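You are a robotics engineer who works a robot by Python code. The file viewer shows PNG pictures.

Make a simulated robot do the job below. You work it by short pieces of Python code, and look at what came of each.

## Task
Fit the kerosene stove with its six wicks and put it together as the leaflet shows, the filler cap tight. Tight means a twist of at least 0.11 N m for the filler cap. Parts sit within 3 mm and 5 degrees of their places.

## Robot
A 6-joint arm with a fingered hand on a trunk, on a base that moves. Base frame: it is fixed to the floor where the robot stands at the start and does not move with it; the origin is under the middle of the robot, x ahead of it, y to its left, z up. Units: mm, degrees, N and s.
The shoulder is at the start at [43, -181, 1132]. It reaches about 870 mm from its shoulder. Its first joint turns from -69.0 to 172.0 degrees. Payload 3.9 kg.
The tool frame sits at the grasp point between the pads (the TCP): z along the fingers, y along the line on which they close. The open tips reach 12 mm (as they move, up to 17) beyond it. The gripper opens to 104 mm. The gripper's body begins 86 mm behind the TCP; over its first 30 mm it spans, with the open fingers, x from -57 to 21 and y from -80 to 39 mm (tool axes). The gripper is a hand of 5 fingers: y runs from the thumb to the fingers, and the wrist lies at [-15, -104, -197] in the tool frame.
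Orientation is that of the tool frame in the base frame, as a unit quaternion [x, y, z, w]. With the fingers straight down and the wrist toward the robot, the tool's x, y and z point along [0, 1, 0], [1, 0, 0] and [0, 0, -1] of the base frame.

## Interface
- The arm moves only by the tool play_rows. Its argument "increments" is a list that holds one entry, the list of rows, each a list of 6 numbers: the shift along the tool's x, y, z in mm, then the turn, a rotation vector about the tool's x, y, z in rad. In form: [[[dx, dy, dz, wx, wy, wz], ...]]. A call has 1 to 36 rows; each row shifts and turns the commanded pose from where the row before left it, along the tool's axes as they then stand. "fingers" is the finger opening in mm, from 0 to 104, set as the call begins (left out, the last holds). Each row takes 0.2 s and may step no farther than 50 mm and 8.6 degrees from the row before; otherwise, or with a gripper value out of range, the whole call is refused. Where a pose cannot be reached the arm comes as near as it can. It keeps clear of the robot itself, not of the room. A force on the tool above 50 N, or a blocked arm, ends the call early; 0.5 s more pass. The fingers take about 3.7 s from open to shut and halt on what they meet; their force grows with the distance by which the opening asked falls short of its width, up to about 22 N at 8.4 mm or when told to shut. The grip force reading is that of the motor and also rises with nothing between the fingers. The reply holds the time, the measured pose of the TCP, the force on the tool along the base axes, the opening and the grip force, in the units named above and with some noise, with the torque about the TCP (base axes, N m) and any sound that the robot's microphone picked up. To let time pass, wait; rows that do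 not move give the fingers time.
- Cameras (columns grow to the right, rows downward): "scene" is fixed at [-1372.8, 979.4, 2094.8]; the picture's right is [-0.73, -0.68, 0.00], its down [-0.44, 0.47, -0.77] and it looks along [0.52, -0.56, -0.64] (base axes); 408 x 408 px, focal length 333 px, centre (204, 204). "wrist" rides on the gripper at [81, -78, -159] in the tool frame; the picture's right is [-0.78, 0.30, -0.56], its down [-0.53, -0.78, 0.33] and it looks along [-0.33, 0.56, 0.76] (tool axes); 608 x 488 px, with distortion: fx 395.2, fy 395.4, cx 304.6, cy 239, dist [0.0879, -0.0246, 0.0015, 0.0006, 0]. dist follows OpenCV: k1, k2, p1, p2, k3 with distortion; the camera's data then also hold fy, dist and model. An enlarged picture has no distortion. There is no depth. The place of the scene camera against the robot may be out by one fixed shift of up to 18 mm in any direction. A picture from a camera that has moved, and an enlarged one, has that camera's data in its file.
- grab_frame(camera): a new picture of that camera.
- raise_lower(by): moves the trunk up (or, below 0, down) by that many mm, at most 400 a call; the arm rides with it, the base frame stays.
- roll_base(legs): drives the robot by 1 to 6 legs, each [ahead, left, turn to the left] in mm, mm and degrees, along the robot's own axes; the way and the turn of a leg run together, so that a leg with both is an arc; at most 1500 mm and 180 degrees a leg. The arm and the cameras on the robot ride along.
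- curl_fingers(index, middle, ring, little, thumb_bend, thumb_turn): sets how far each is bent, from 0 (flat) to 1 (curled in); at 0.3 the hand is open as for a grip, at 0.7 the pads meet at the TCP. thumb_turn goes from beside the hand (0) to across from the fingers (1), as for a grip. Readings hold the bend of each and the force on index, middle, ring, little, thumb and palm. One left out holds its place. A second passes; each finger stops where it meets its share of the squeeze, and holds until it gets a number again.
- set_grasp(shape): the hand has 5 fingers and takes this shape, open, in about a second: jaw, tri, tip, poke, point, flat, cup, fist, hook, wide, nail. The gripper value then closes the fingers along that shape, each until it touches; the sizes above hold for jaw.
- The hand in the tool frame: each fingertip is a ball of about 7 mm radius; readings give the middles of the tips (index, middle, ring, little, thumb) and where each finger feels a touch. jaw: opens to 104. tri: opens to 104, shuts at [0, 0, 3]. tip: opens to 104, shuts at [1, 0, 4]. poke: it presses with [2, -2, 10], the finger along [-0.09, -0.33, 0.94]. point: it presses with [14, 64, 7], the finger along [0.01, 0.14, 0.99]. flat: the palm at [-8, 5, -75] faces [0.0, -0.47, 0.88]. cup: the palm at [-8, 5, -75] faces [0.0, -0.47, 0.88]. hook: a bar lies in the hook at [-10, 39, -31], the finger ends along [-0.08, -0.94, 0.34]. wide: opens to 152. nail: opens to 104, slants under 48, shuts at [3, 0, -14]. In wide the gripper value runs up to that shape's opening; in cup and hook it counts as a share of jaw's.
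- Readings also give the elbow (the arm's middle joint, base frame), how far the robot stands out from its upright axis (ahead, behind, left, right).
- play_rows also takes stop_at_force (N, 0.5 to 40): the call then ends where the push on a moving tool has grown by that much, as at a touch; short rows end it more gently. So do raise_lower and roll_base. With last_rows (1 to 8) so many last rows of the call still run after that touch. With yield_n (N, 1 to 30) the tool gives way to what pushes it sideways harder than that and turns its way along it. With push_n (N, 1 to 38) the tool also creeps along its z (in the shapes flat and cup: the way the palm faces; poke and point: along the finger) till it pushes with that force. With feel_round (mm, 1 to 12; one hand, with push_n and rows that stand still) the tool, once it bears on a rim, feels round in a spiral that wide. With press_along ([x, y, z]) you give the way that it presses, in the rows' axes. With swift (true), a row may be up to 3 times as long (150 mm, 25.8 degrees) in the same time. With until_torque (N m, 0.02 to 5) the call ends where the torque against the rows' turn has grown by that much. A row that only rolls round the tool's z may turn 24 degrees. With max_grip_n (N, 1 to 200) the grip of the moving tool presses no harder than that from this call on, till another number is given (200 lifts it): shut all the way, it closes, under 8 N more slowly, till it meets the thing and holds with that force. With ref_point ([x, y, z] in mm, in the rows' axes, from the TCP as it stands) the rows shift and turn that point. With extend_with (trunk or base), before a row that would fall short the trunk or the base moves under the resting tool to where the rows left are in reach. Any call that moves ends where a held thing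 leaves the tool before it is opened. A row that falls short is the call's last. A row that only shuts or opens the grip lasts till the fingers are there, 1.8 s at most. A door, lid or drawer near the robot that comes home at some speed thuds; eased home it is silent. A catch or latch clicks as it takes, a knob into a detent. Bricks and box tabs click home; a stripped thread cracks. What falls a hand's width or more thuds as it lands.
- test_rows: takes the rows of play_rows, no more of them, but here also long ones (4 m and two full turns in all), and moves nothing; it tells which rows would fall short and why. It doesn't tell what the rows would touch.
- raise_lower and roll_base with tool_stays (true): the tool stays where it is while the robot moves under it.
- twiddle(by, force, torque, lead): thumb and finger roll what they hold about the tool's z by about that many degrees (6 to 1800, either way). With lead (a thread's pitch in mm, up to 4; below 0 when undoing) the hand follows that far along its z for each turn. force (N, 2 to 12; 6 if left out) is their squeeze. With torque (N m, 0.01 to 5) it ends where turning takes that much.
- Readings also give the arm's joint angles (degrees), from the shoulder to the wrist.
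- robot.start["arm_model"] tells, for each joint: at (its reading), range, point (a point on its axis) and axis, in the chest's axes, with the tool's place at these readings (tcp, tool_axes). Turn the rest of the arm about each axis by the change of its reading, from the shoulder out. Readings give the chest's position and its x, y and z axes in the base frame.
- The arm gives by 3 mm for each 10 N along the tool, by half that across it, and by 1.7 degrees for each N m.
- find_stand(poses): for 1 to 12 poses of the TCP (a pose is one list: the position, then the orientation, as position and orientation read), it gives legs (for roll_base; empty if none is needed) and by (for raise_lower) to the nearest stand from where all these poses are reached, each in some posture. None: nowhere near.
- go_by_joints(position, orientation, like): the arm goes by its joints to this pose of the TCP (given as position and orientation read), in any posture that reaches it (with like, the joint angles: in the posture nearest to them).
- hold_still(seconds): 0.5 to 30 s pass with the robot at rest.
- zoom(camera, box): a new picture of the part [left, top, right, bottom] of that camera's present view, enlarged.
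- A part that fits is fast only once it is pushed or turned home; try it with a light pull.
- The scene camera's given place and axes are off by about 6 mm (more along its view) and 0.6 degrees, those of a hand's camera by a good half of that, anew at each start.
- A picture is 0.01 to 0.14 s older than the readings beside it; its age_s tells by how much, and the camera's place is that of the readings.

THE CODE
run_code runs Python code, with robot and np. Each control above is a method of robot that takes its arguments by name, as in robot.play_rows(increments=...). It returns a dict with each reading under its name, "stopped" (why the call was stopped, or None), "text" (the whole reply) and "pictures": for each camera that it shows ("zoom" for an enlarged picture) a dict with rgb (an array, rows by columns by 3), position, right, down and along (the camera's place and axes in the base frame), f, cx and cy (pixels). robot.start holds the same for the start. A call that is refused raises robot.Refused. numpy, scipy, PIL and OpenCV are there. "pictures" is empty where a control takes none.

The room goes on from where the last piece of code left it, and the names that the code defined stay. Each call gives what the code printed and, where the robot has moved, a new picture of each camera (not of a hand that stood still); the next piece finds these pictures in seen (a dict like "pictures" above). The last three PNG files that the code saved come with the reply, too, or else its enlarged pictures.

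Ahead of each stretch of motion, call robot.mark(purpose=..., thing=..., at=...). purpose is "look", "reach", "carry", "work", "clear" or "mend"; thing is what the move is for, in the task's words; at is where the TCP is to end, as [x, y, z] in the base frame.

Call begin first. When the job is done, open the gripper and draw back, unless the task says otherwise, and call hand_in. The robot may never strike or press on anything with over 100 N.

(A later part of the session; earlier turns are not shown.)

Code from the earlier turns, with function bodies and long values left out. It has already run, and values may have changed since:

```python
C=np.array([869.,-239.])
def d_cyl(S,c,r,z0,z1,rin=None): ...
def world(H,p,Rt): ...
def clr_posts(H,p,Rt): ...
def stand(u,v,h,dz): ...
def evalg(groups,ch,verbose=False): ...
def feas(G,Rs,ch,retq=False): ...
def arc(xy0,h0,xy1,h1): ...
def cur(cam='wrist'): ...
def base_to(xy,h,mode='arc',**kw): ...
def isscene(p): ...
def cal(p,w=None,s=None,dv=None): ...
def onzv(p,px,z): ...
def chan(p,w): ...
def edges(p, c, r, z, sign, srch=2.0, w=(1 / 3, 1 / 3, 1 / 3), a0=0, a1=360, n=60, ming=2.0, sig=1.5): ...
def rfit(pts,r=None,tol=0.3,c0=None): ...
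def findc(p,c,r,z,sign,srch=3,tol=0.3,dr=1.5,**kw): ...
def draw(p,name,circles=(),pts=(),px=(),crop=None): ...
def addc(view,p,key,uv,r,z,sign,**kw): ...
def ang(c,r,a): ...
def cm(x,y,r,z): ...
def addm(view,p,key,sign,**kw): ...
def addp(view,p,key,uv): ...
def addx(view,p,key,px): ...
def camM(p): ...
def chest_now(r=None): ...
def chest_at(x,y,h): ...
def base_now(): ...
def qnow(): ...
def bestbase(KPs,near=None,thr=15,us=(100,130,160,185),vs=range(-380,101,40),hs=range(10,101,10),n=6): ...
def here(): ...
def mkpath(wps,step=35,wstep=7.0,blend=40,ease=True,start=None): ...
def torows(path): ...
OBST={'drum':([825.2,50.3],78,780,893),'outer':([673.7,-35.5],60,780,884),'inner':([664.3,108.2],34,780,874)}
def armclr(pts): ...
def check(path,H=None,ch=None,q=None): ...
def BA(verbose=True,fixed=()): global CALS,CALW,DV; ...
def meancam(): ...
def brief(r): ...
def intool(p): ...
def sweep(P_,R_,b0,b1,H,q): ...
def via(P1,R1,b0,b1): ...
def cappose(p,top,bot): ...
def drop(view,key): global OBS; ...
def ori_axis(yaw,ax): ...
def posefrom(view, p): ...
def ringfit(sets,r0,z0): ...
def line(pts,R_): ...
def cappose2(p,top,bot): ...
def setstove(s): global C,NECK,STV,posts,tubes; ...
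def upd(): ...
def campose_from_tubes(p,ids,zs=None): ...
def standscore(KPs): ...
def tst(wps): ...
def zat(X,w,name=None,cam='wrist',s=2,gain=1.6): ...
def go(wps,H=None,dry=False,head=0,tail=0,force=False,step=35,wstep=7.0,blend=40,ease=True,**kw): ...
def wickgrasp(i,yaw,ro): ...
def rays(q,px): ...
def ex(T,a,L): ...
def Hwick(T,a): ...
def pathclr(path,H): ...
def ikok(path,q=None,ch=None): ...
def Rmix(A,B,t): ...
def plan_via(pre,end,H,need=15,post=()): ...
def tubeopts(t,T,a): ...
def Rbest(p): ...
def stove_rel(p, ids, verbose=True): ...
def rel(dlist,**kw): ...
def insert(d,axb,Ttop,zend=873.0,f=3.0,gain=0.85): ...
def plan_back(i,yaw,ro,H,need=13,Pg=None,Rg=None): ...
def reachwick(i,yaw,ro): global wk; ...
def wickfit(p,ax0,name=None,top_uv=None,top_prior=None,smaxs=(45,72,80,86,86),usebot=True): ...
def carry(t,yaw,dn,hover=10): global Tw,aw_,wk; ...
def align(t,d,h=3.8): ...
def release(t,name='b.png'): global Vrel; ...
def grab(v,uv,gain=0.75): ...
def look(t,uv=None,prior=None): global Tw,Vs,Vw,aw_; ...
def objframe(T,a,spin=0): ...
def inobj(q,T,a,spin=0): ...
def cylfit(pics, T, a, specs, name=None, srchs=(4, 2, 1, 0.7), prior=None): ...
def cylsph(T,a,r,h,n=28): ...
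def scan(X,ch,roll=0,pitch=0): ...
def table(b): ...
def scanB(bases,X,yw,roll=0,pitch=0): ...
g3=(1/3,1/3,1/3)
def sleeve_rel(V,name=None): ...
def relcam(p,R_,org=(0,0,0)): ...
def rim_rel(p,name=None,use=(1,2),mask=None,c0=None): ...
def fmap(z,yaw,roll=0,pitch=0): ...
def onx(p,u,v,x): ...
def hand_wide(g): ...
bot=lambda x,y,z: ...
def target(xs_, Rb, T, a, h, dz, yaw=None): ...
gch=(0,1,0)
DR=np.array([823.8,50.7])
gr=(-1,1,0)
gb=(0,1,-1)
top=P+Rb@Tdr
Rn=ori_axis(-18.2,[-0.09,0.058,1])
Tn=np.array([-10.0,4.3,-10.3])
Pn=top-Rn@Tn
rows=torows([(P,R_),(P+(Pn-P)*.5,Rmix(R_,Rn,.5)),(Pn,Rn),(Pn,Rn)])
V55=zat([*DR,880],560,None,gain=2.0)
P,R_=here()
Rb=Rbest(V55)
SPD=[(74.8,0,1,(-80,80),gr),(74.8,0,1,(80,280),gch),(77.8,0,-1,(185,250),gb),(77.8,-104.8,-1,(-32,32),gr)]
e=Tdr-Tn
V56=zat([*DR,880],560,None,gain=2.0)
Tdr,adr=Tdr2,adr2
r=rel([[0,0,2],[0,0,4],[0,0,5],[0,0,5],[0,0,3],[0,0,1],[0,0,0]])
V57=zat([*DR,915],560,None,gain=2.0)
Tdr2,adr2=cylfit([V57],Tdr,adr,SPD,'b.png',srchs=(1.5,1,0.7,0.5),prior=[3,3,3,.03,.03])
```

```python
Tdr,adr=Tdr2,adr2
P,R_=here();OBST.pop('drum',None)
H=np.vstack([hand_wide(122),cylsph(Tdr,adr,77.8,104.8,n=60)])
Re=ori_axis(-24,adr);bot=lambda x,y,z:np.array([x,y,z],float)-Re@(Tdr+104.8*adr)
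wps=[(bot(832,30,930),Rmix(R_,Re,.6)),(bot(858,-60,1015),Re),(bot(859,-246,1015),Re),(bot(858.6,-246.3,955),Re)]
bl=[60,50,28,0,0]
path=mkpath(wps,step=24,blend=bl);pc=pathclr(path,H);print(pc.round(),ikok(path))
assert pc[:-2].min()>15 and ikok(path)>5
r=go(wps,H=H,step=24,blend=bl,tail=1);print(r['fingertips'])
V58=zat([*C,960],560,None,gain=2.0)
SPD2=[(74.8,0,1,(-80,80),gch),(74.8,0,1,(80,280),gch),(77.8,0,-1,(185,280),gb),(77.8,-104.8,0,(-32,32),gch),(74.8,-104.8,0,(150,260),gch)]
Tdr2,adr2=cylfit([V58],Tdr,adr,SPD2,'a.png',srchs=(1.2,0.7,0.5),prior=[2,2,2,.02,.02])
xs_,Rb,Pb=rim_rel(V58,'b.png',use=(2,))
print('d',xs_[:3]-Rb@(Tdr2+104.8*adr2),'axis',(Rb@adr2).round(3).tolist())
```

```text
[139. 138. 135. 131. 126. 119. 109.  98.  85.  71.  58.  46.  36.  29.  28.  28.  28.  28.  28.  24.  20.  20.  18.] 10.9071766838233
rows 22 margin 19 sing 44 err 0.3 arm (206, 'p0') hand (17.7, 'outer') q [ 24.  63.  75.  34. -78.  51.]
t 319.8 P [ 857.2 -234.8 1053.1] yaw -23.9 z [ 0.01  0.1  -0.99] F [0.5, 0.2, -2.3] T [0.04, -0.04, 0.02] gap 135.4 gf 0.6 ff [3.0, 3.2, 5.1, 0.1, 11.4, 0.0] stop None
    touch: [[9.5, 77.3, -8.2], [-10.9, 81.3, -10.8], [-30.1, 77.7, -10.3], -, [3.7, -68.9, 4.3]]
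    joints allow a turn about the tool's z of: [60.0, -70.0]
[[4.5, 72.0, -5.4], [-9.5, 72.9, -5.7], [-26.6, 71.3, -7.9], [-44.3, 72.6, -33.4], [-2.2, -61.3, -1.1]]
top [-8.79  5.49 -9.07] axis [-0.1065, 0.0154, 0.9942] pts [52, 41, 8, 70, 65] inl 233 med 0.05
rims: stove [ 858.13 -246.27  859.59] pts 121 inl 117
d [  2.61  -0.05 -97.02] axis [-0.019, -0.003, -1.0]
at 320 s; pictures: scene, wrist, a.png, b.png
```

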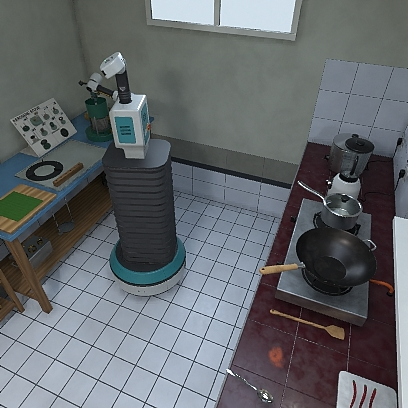

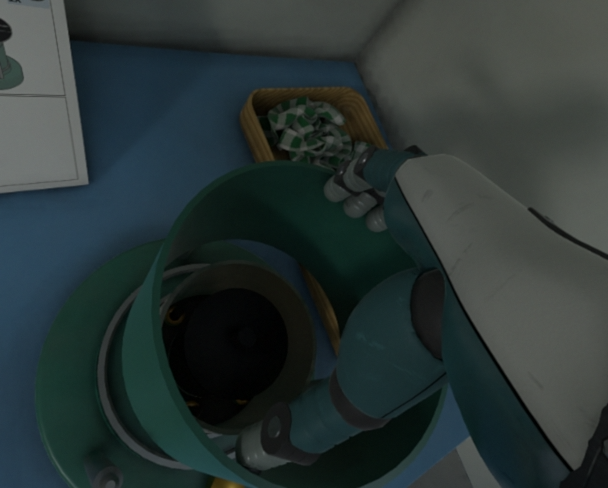

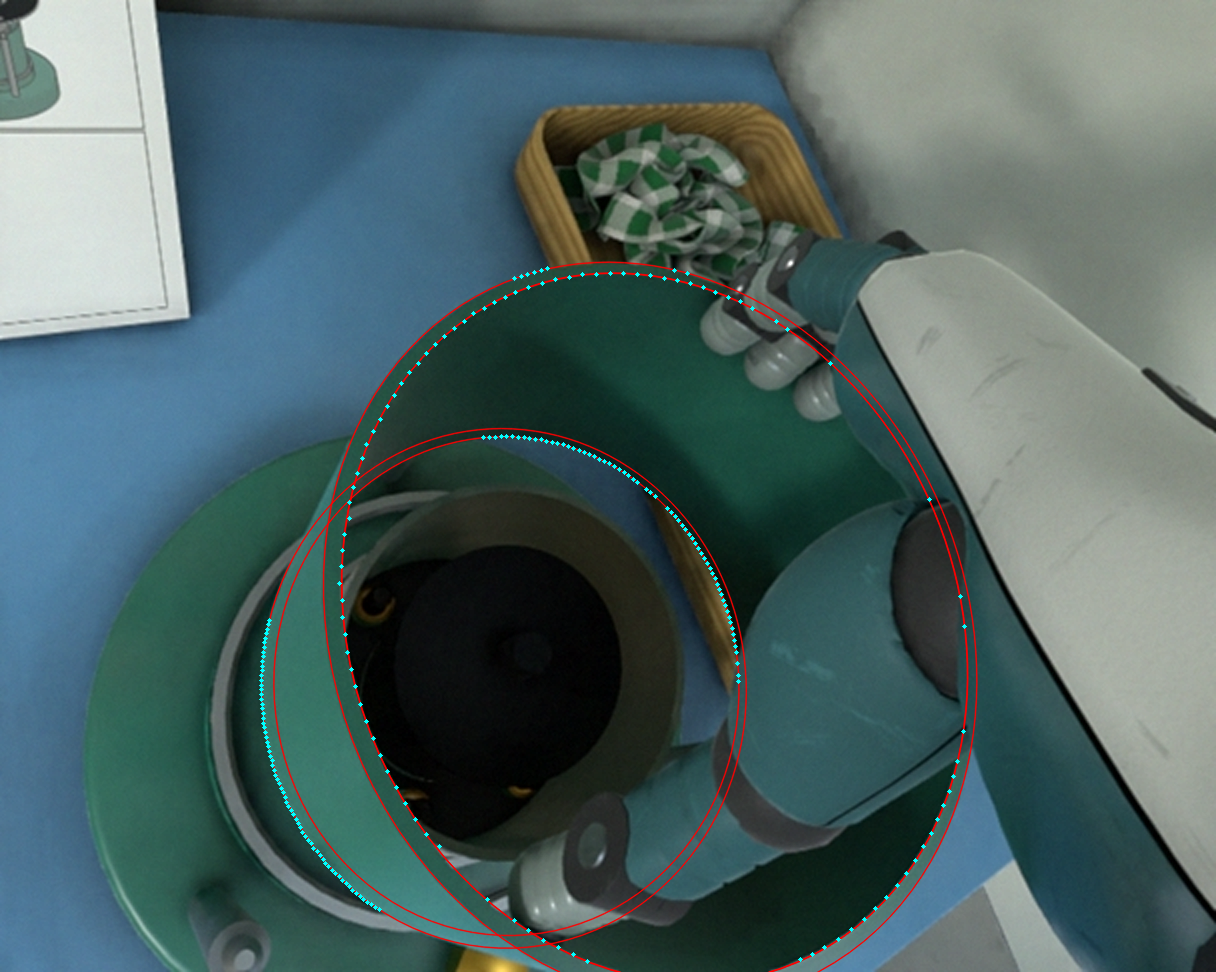

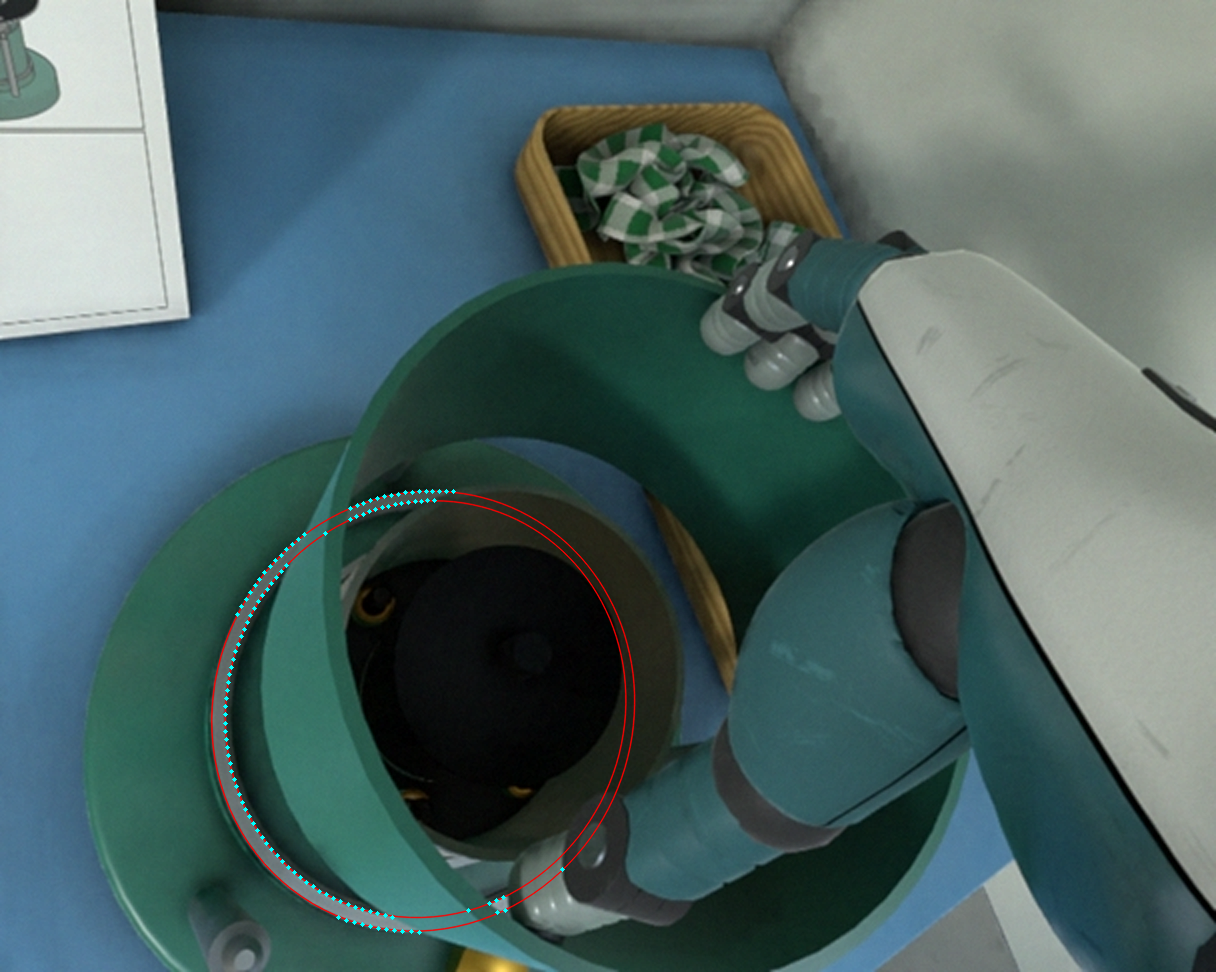

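```python
Tdr,adr=Tdr2,adr2
end=target(xs_,Rb,Tdr,adr,104.8,1.5)
r=go([(end[0]+[0,0,70],end[1]),end],step=11,blend=10,tail=1);print(r['fingertips'])
V59=zat([*C,915],560,None,gain=2.0)
SPD2=SPD2[:4]
Tdr2,adr2=cylfit([V59],Tdr,adr,SPD2,'a.png',srchs=(1.0,0.7,0.5),prior=[2,2,2,.02,.02])
xs_,Rb,Pb=rim_rel(V59,'b.png',use=(2,))
print('d',xs_[:3]-Rb@(Tdr2+104.8*adr2),'axis',(Rb@adr2).round(3).tolist())
```

```text
rows 11 margin 36 sing 46 err 0.2 arm (119, 'p0') hand (1000000000.0, '') q [ 18.  56.  69.  29. -67.  53.]
t 322.4 P [ 856.8 -235.5  956.5] yaw -23.9 z [ 0.03  0.11 -0.99] F [0.2, -0.3, -2.3] T [0.0, -0.02, 0.03] gap 135.4 gf 0.2 ff [2.9, 3.2, 5.1, 0.0, 11.3, 0.0] stop None
    touch: [[10.5, 78.0, -7.4], [-11.1, 80.6, -11.1], [-29.8, 76.9, -9.8], -, [3.2, -68.1, 3.9]]
    joints allow a turn about the tool's z of: [60.0, -70.0]
[[4.5, 72.0, -5.4], [-9.5, 72.9, -5.7], [-26.6, 71.3, -7.9], [-44.3, 72.6, -33.4], [-2.2, -61.3, -1.1]]
top [-8.83  5.55 -8.77] axis [-0.1056, 0.0137, 0.9943] pts [57, 40, 21, 70] inl 187 med 0.01
rims: stove [ 858.31 -246.    859.31] pts 84 inl 77
d [ 0.32 -0.43  0.4 ] axis [-0.002, 0.007, -1.0]
at 322 s; pictures: scene, wrist, a.png, b.png
```

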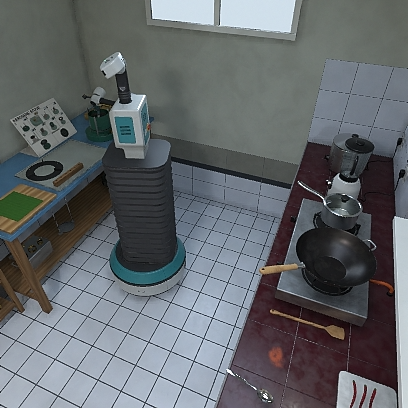

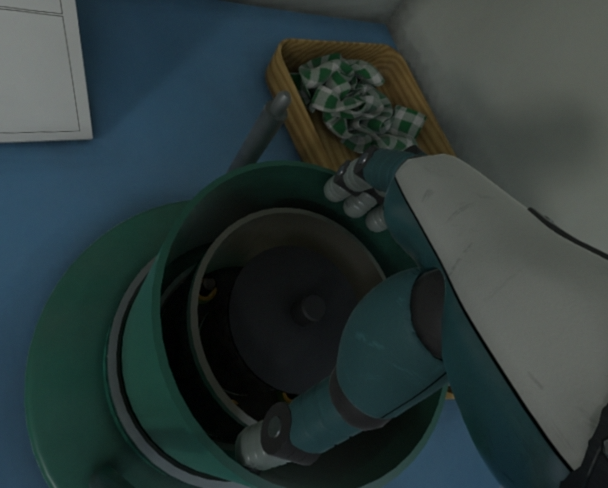

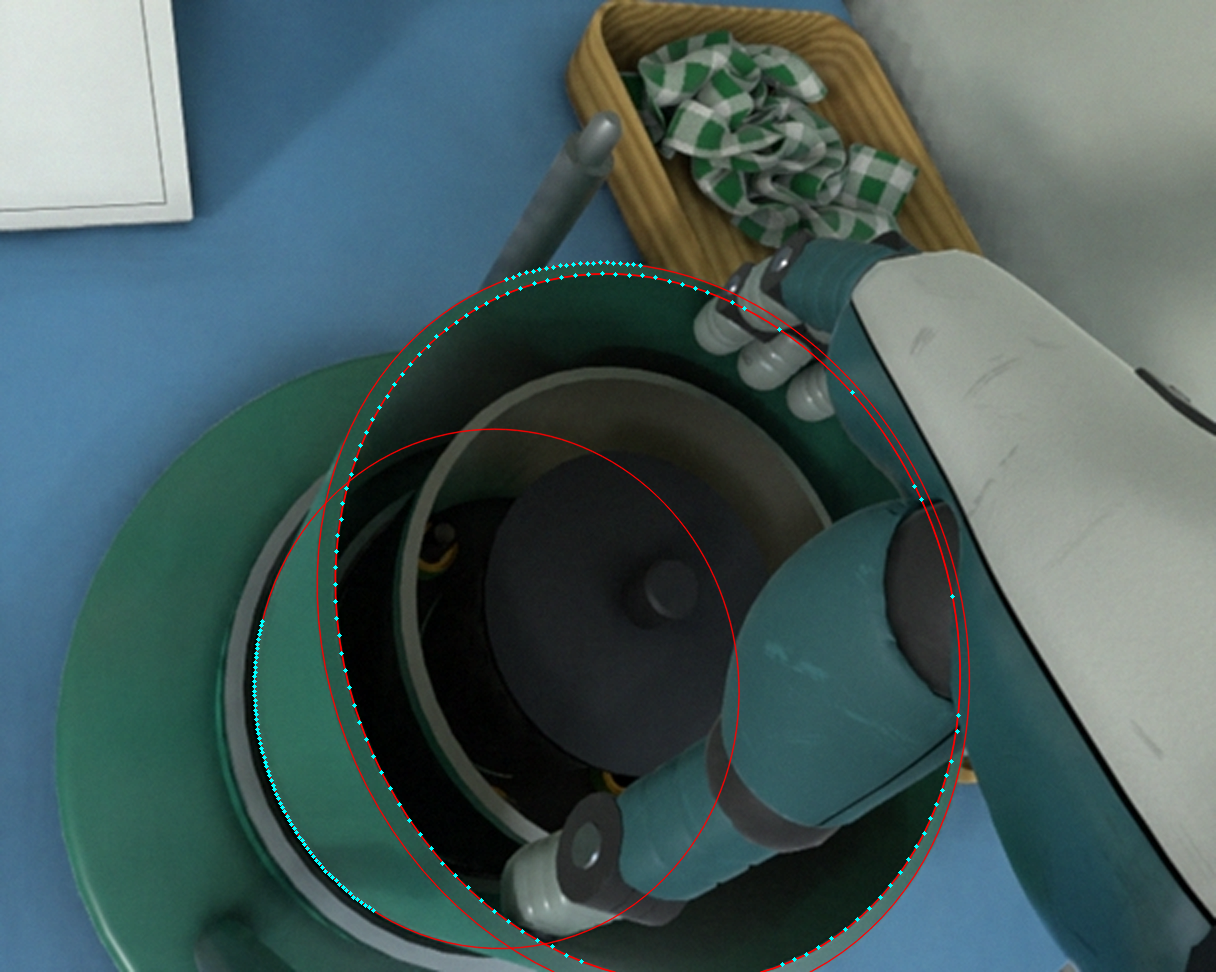

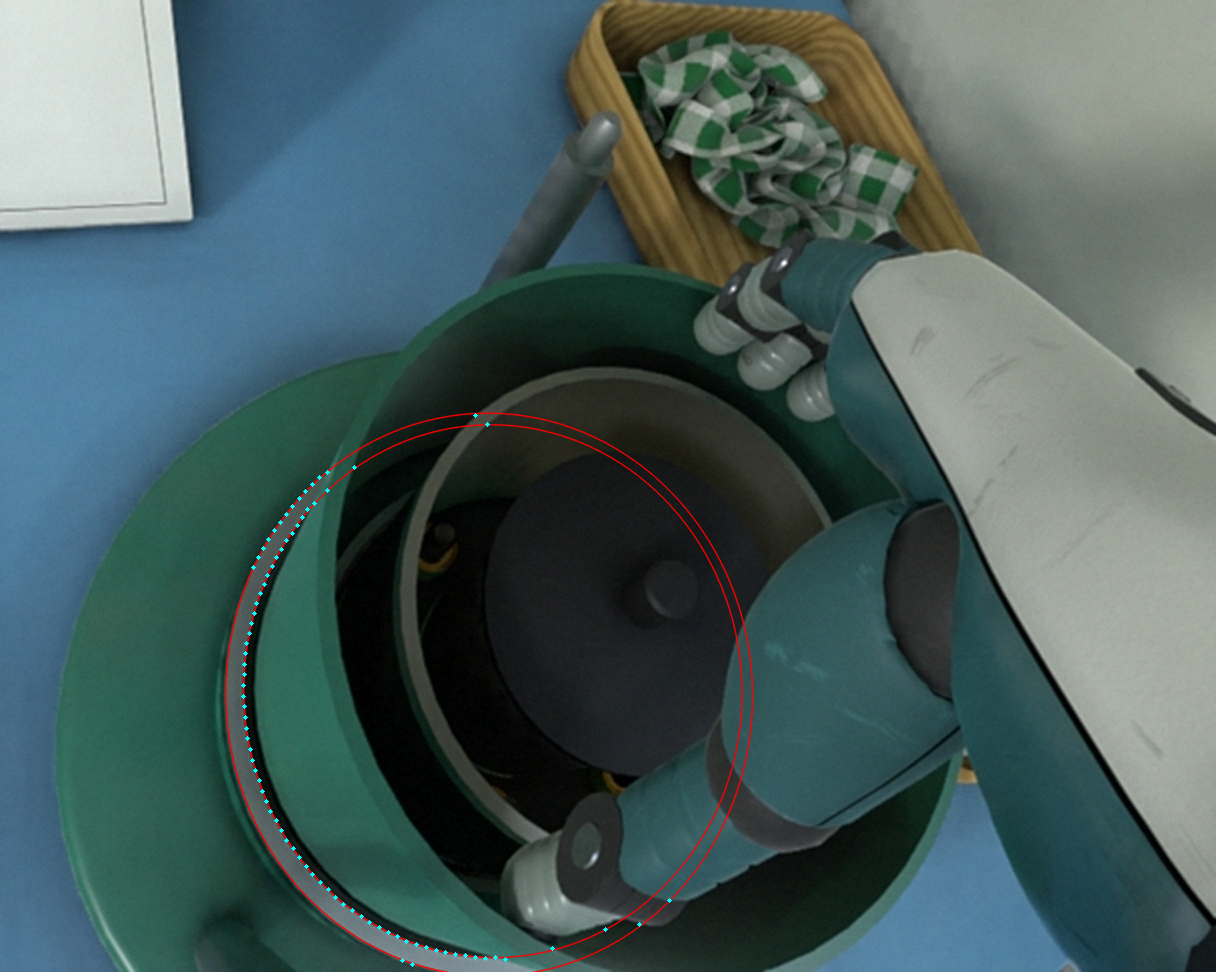

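```python
Tdr,adr=Tdr2,adr2
r=rel([[0.25,-0.35,-1.5],[0,0,-2.5],[0,0,-2.5],[0,0,-1.8],[0,0,-1.2],[0,0,-1],[0,0,-0.8],[0,0,-0.6],[0,0,0],[0,0,0]],stop_at_force=3);print(r['bend'],r['fingertips'])
V60=zat([*C,905],560,None,gain=2.0)
Tdr2,adr2=cylfit([V60],Tdr,adr,SPD2,'a.png',srchs=(1.5,0.7,0.5),prior=[2,2,2,.02,.02])
xs_,Rb,Pb=rim_rel(V60,'b.png',use=(2,))
print('d',xs_[:3]-Rb@(Tdr2+104.8*adr2),'axis',(Rb@adr2).round(3).tolist())
S8=zat([*C,890],50,'c.png',cam='scene')
```

```text
t 324.7 P [ 857.4 -234.9  946.6] yaw -24.1 z [ 0.03  0.11 -0.99] F [0.5, 0.2, -1.5] T [0.0, -0.01, 0.04] gap 135.4 gf 0.1 ff [3.2, 3.5, 5.0, 0.0, 11.7, 0.0] stop stopped in row 9: the force on the tool changed by as much as was asked; the commanded pose now lies on the row's line, as far along as the tool got
    touch: [[9.6, 78.7, -8.3], [-10.2, 81.0, -10.7], [-30.1, 77.5, -10.2], -, [2.8, -69.0, 3.8]]
    joints allow a turn about the tool's z of: [60.0, -60.0]
    stopped in row 9: the force on the tool changed by as much as was asked; the commanded pose now lies on the row's line, as far along as the tool got
[0.23, 0.23, 0.23, 0.06, 0.14, 1.0] [[4.5, 72.0, -5.4], [-9.5, 72.9, -5.7], [-26.6, 71.3, -7.9], [-44.3, 72.6, -33.4], [-2.2, -61.3, -1.1]]
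top [-8.7   5.55 -8.82] axis [-0.1075, 0.014, 0.9941] pts [57, 44, 24, 70] inl 194 med 0.00
rims: stove [ 858.51 -245.92  859.54] pts 85 inl 77
d [0.17 0.04 9.29] axis [-0.0, 0.004, -1.0]
at 325 s; pictures: scene, wrist, a.png, b.png, c.png
```

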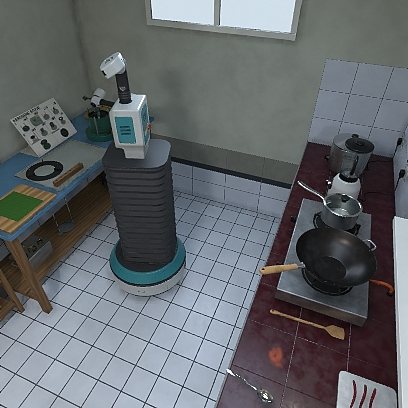

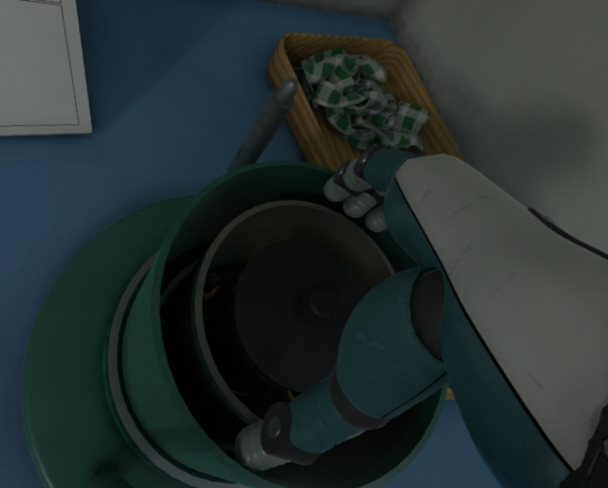

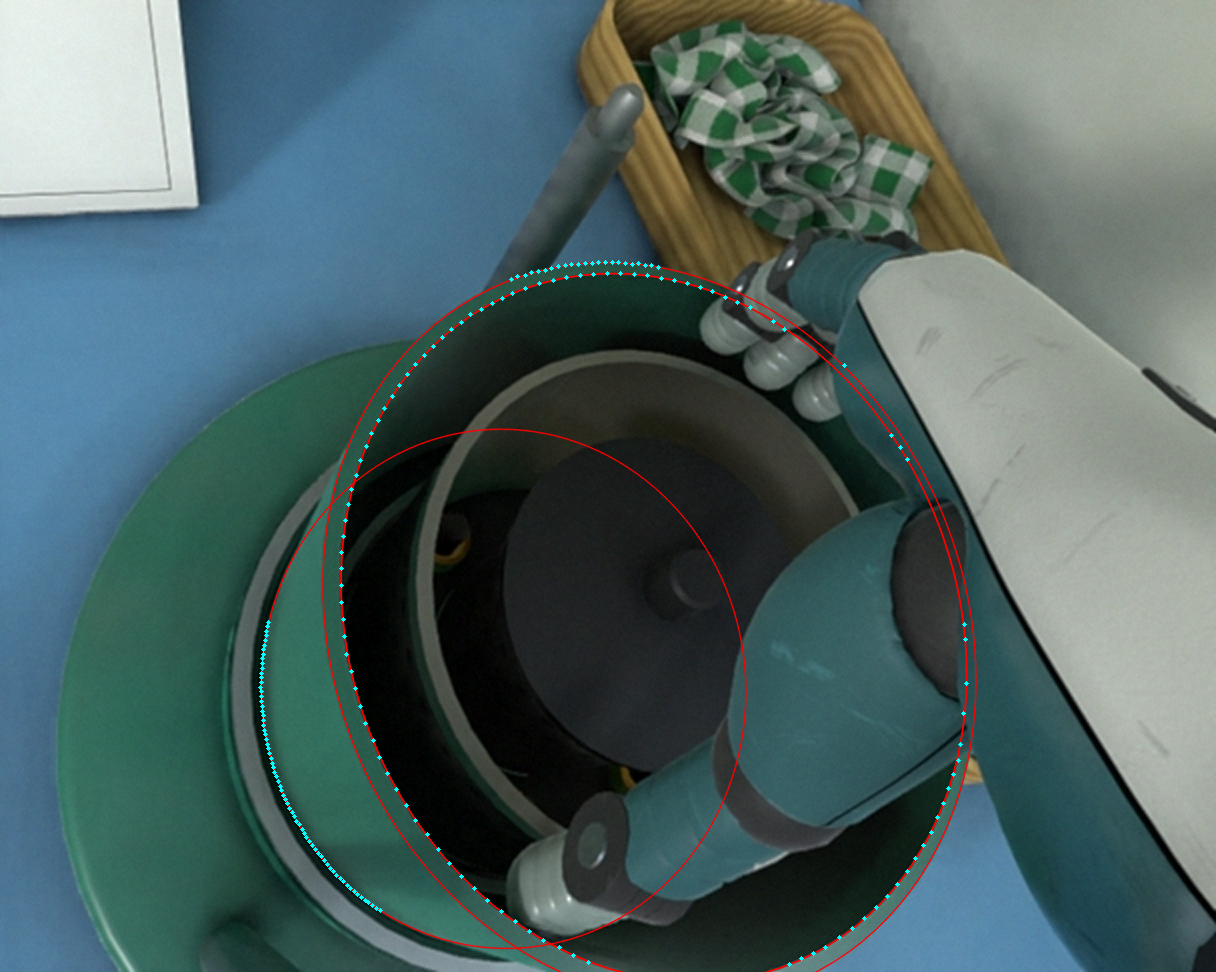

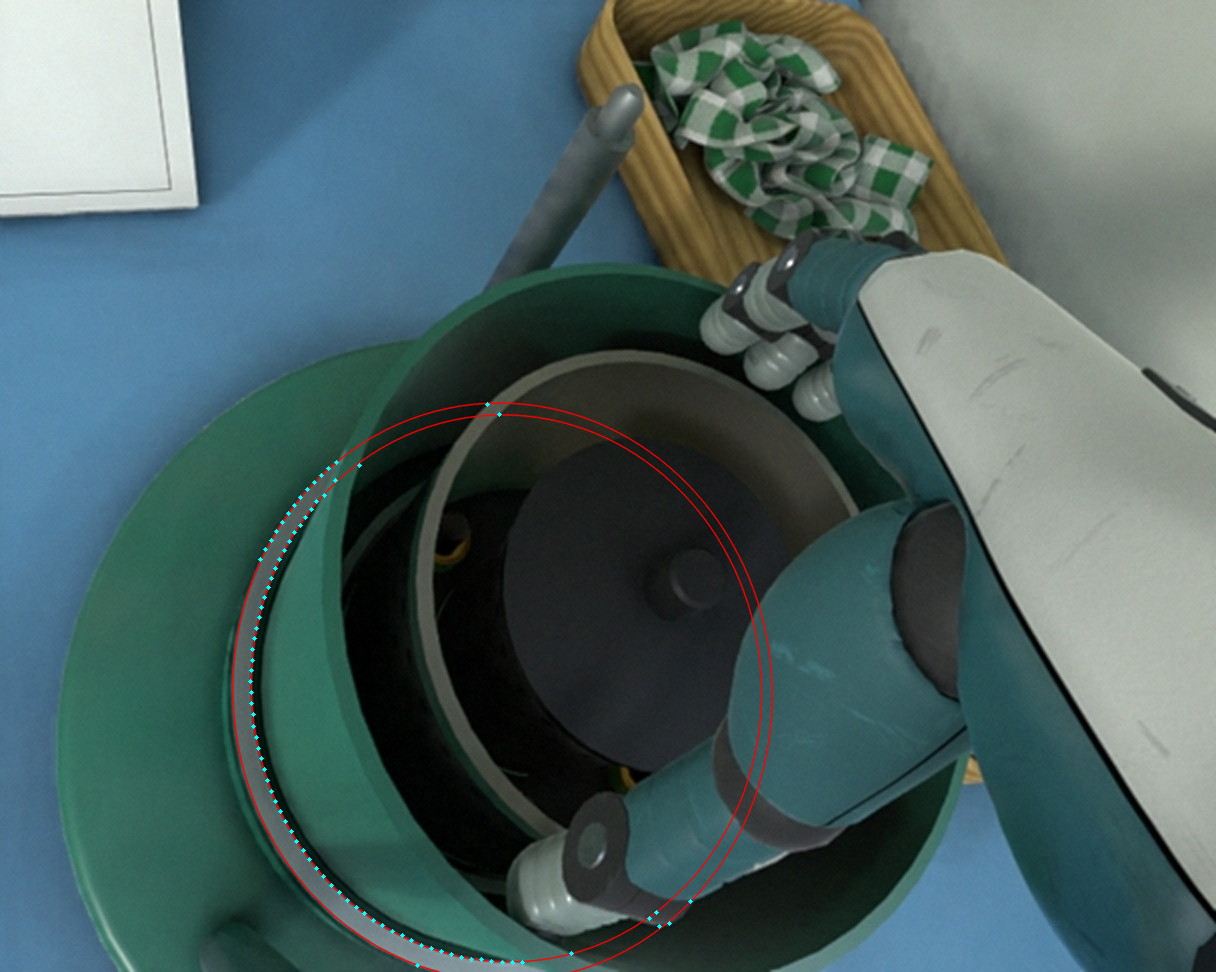

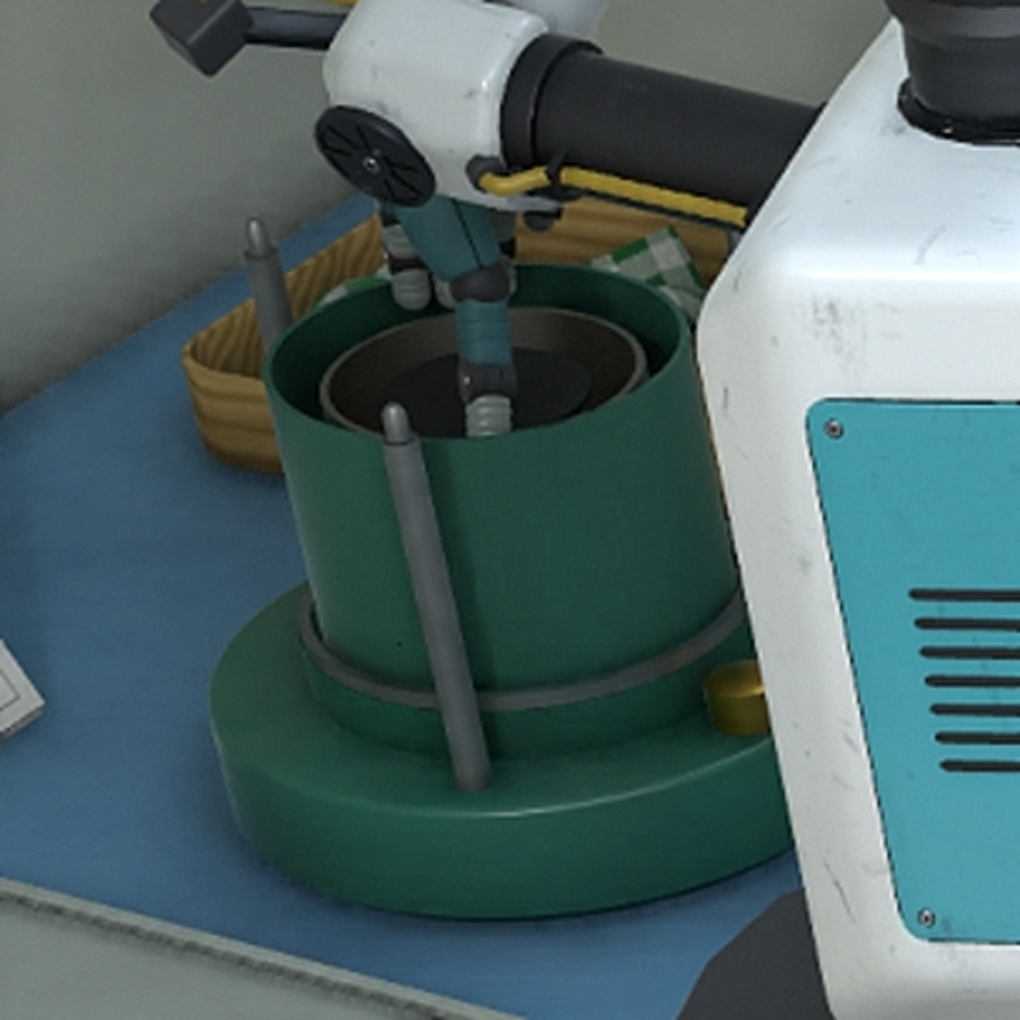

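```python
Tdr,adr=Tdr2,adr2;P,R_=here()
robot.mark(purpose='clear',thing='drum',at=[float(x) for x in P+[0,0,25]])
r=brief(robot.curl_fingers(index=0.247,middle=0.24,ring=0.246,thumb_bend=0.303));print(r['bend'],r['fingertips'],r['shape'])
V61=zat([*C,905],560,None,gain=2.0)
Tdr2,adr2=cylfit([V61],Tdr,adr,SPD2,'a.png',srchs=(1.5,0.7,0.5),prior=[2,2,2,.02,.02])
xs_,Rb,Pb=rim_rel(V61,None,use=(2,))
print('d',xs_[:3]-Rb@(Tdr2+104.8*adr2),'axis',(Rb@adr2).round(3).tolist())
```

```text
t 326.0 P [ 858.3 -234.8  948.4] yaw -23.8 z [ 0.04  0.11 -0.99] F [4.2, -0.2, 1.8] T [-0.06, -0.09, 0.04] gap 113.2 gf 2.0 ff [3.0, 1.4, 0.0, 0.1, 0.0, 0.1] stop None
    mean force: [1.85, -0.55, 1.73]
    touch: [[3.3, 61.3, 3.4], [-9.5, 62.8, 3.7], -, -, -]
[0.26, 0.24, 0.24, 0.06, 0.2, 1.0] [[3.8, 64.4, -0.1], [-9.1, 69.0, 4.3], [-28.2, 69.3, -2.6], [-44.3, 72.6, -33.4], [-24.5, -59.8, -4.0]] fingers
top [-9.57  3.68 -8.5 ] axis [-0.1009, 0.0207, 0.9947] pts [42, 27, 65] inl 115 med 0.08
rims: stove [ 858.33 -245.7   859.35] pts 75 inl 72
d [-0.57 -0.81  8.27] axis [0.014, 0.006, -1.0]
at 326 s; pictures: scene, wrist, a.png
```

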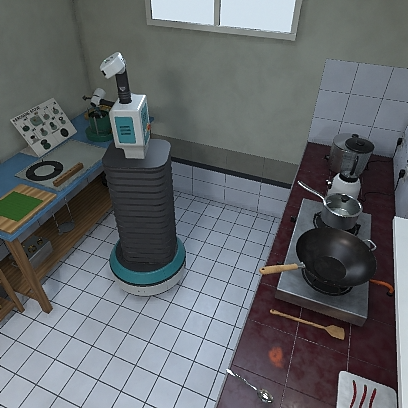

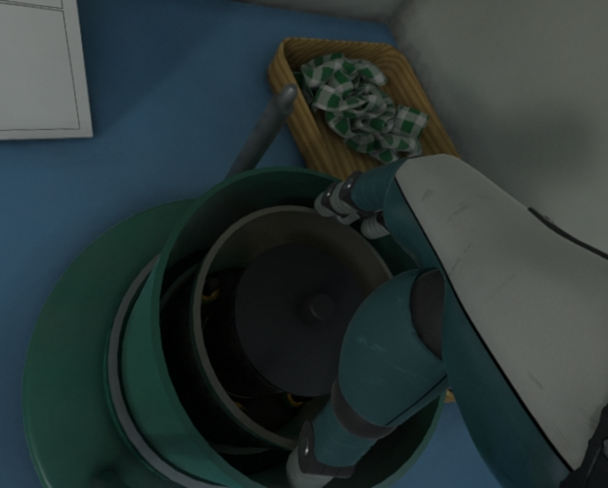

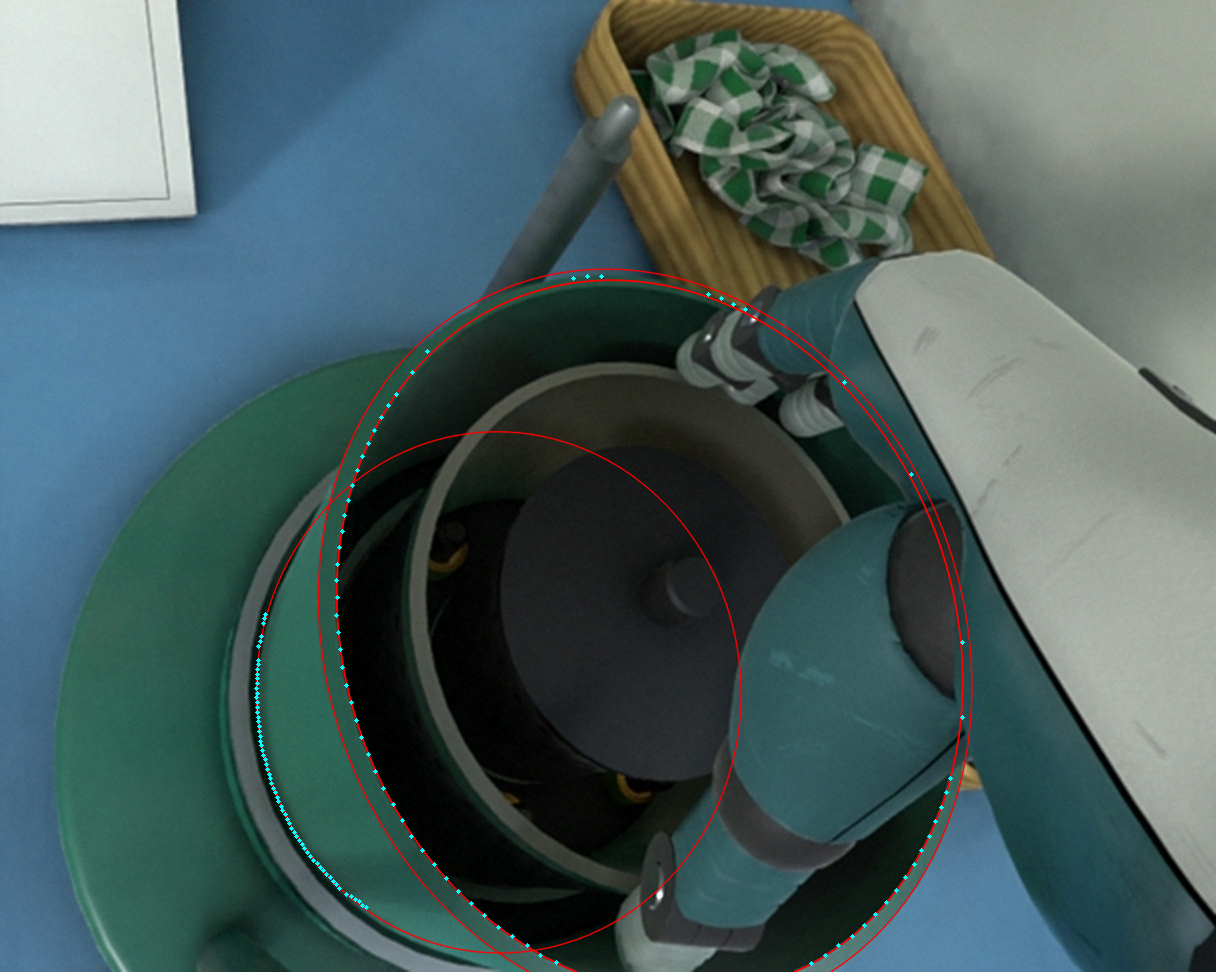

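```python
r=rel([[0,0,3],[0,0,6],[0,0,9],[0,0,9],[0,0,6],[0,0,2]]);print(r['bend'],r['fingertips'])
V62=zat([*C,905],480,None,gain=2.0)
xs_,Rb,Pb=rim_rel(V62,'b.png',use=(2,))
def seated(V,xs_,Rb,name=None):
    a0=Rb.T@[0,0,-1.];out={}
    for k,h,sp in(('drum',104.8,SPD2[:4]),('outer',95,[(56.3,0,1,'all',g3),(59.4,0,-1,'far',g3)]),('lid',88,[(39.0,0,0,(88,272),g3),(39.0,-3,0,(-75,75),g3),(6.9,14.7,0,'all',g3)])):
        T0=Rb.T@(xs_[:3]+[0,0,h-9.7])
        T,a=cylfit([V],T0,a0,sp,name if k=='drum' else None,srchs=(1.5,0.8,0.5),prior=[3,3,3,.03,.03])
        print('   ',k,'top off its place',Rb@(T-T0),'tilt %.1f'%np.degrees(np.arccos(a@a0)))
seated(V62,xs_,Rb,'a.png')
S8=zat([*C,890],50,'c.png',cam='scene')
```

```text
t 327.6 P [ 857.1 -234.1  980.8] yaw -24.1 z [ 0.03  0.11 -0.99] F [0.0, 0.1, -0.1] T [-0.02, 0.0, 0.01] gap 117.5 gf 0.1 ff [0.1, 0.0, 0.1, 0.1, 0.0, 0.1] stop None
    joints allow a turn about the tool's z of: [60.0, -70.0]
[0.24, 0.24, 0.24, 0.06, 0.08, 1.0] [[6.8, 67.4, -1.0], [-10.2, 68.7, 2.9], [-29.0, 68.3, -1.9], [-44.3, 72.6, -33.4], [-29.1, -60.3, -6.7]]
rims: stove [ 858.37 -245.8   859.47] pts 92 inl 82
top [-13.52   5.33  25.35] axis [-0.1087, 0.0173, 0.9939] pts [61, 38, 39, 70] inl 205 med 0.01
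    drum top off its place [-0.95 -0.16  0.23] tilt 0.1
top [-14.28   5.61  35.06] axis [-0.1106, 0.0163, 0.9937] pts [57, 45] inl 100 med 0.01
    outer top off its place [-0.73  0.1   0.3 ] tilt 0.1
top [-15.1    6.78  42.78] axis [-0.1118, 0.0195, 0.9935] pts [54, 65, 57] inl 142 med 0.10
    lid top off its place [ 0.23 -0.28 -0.49] tilt 0.1
at 328 s; pictures: scene, wrist, b.png, a.png, c.png
```

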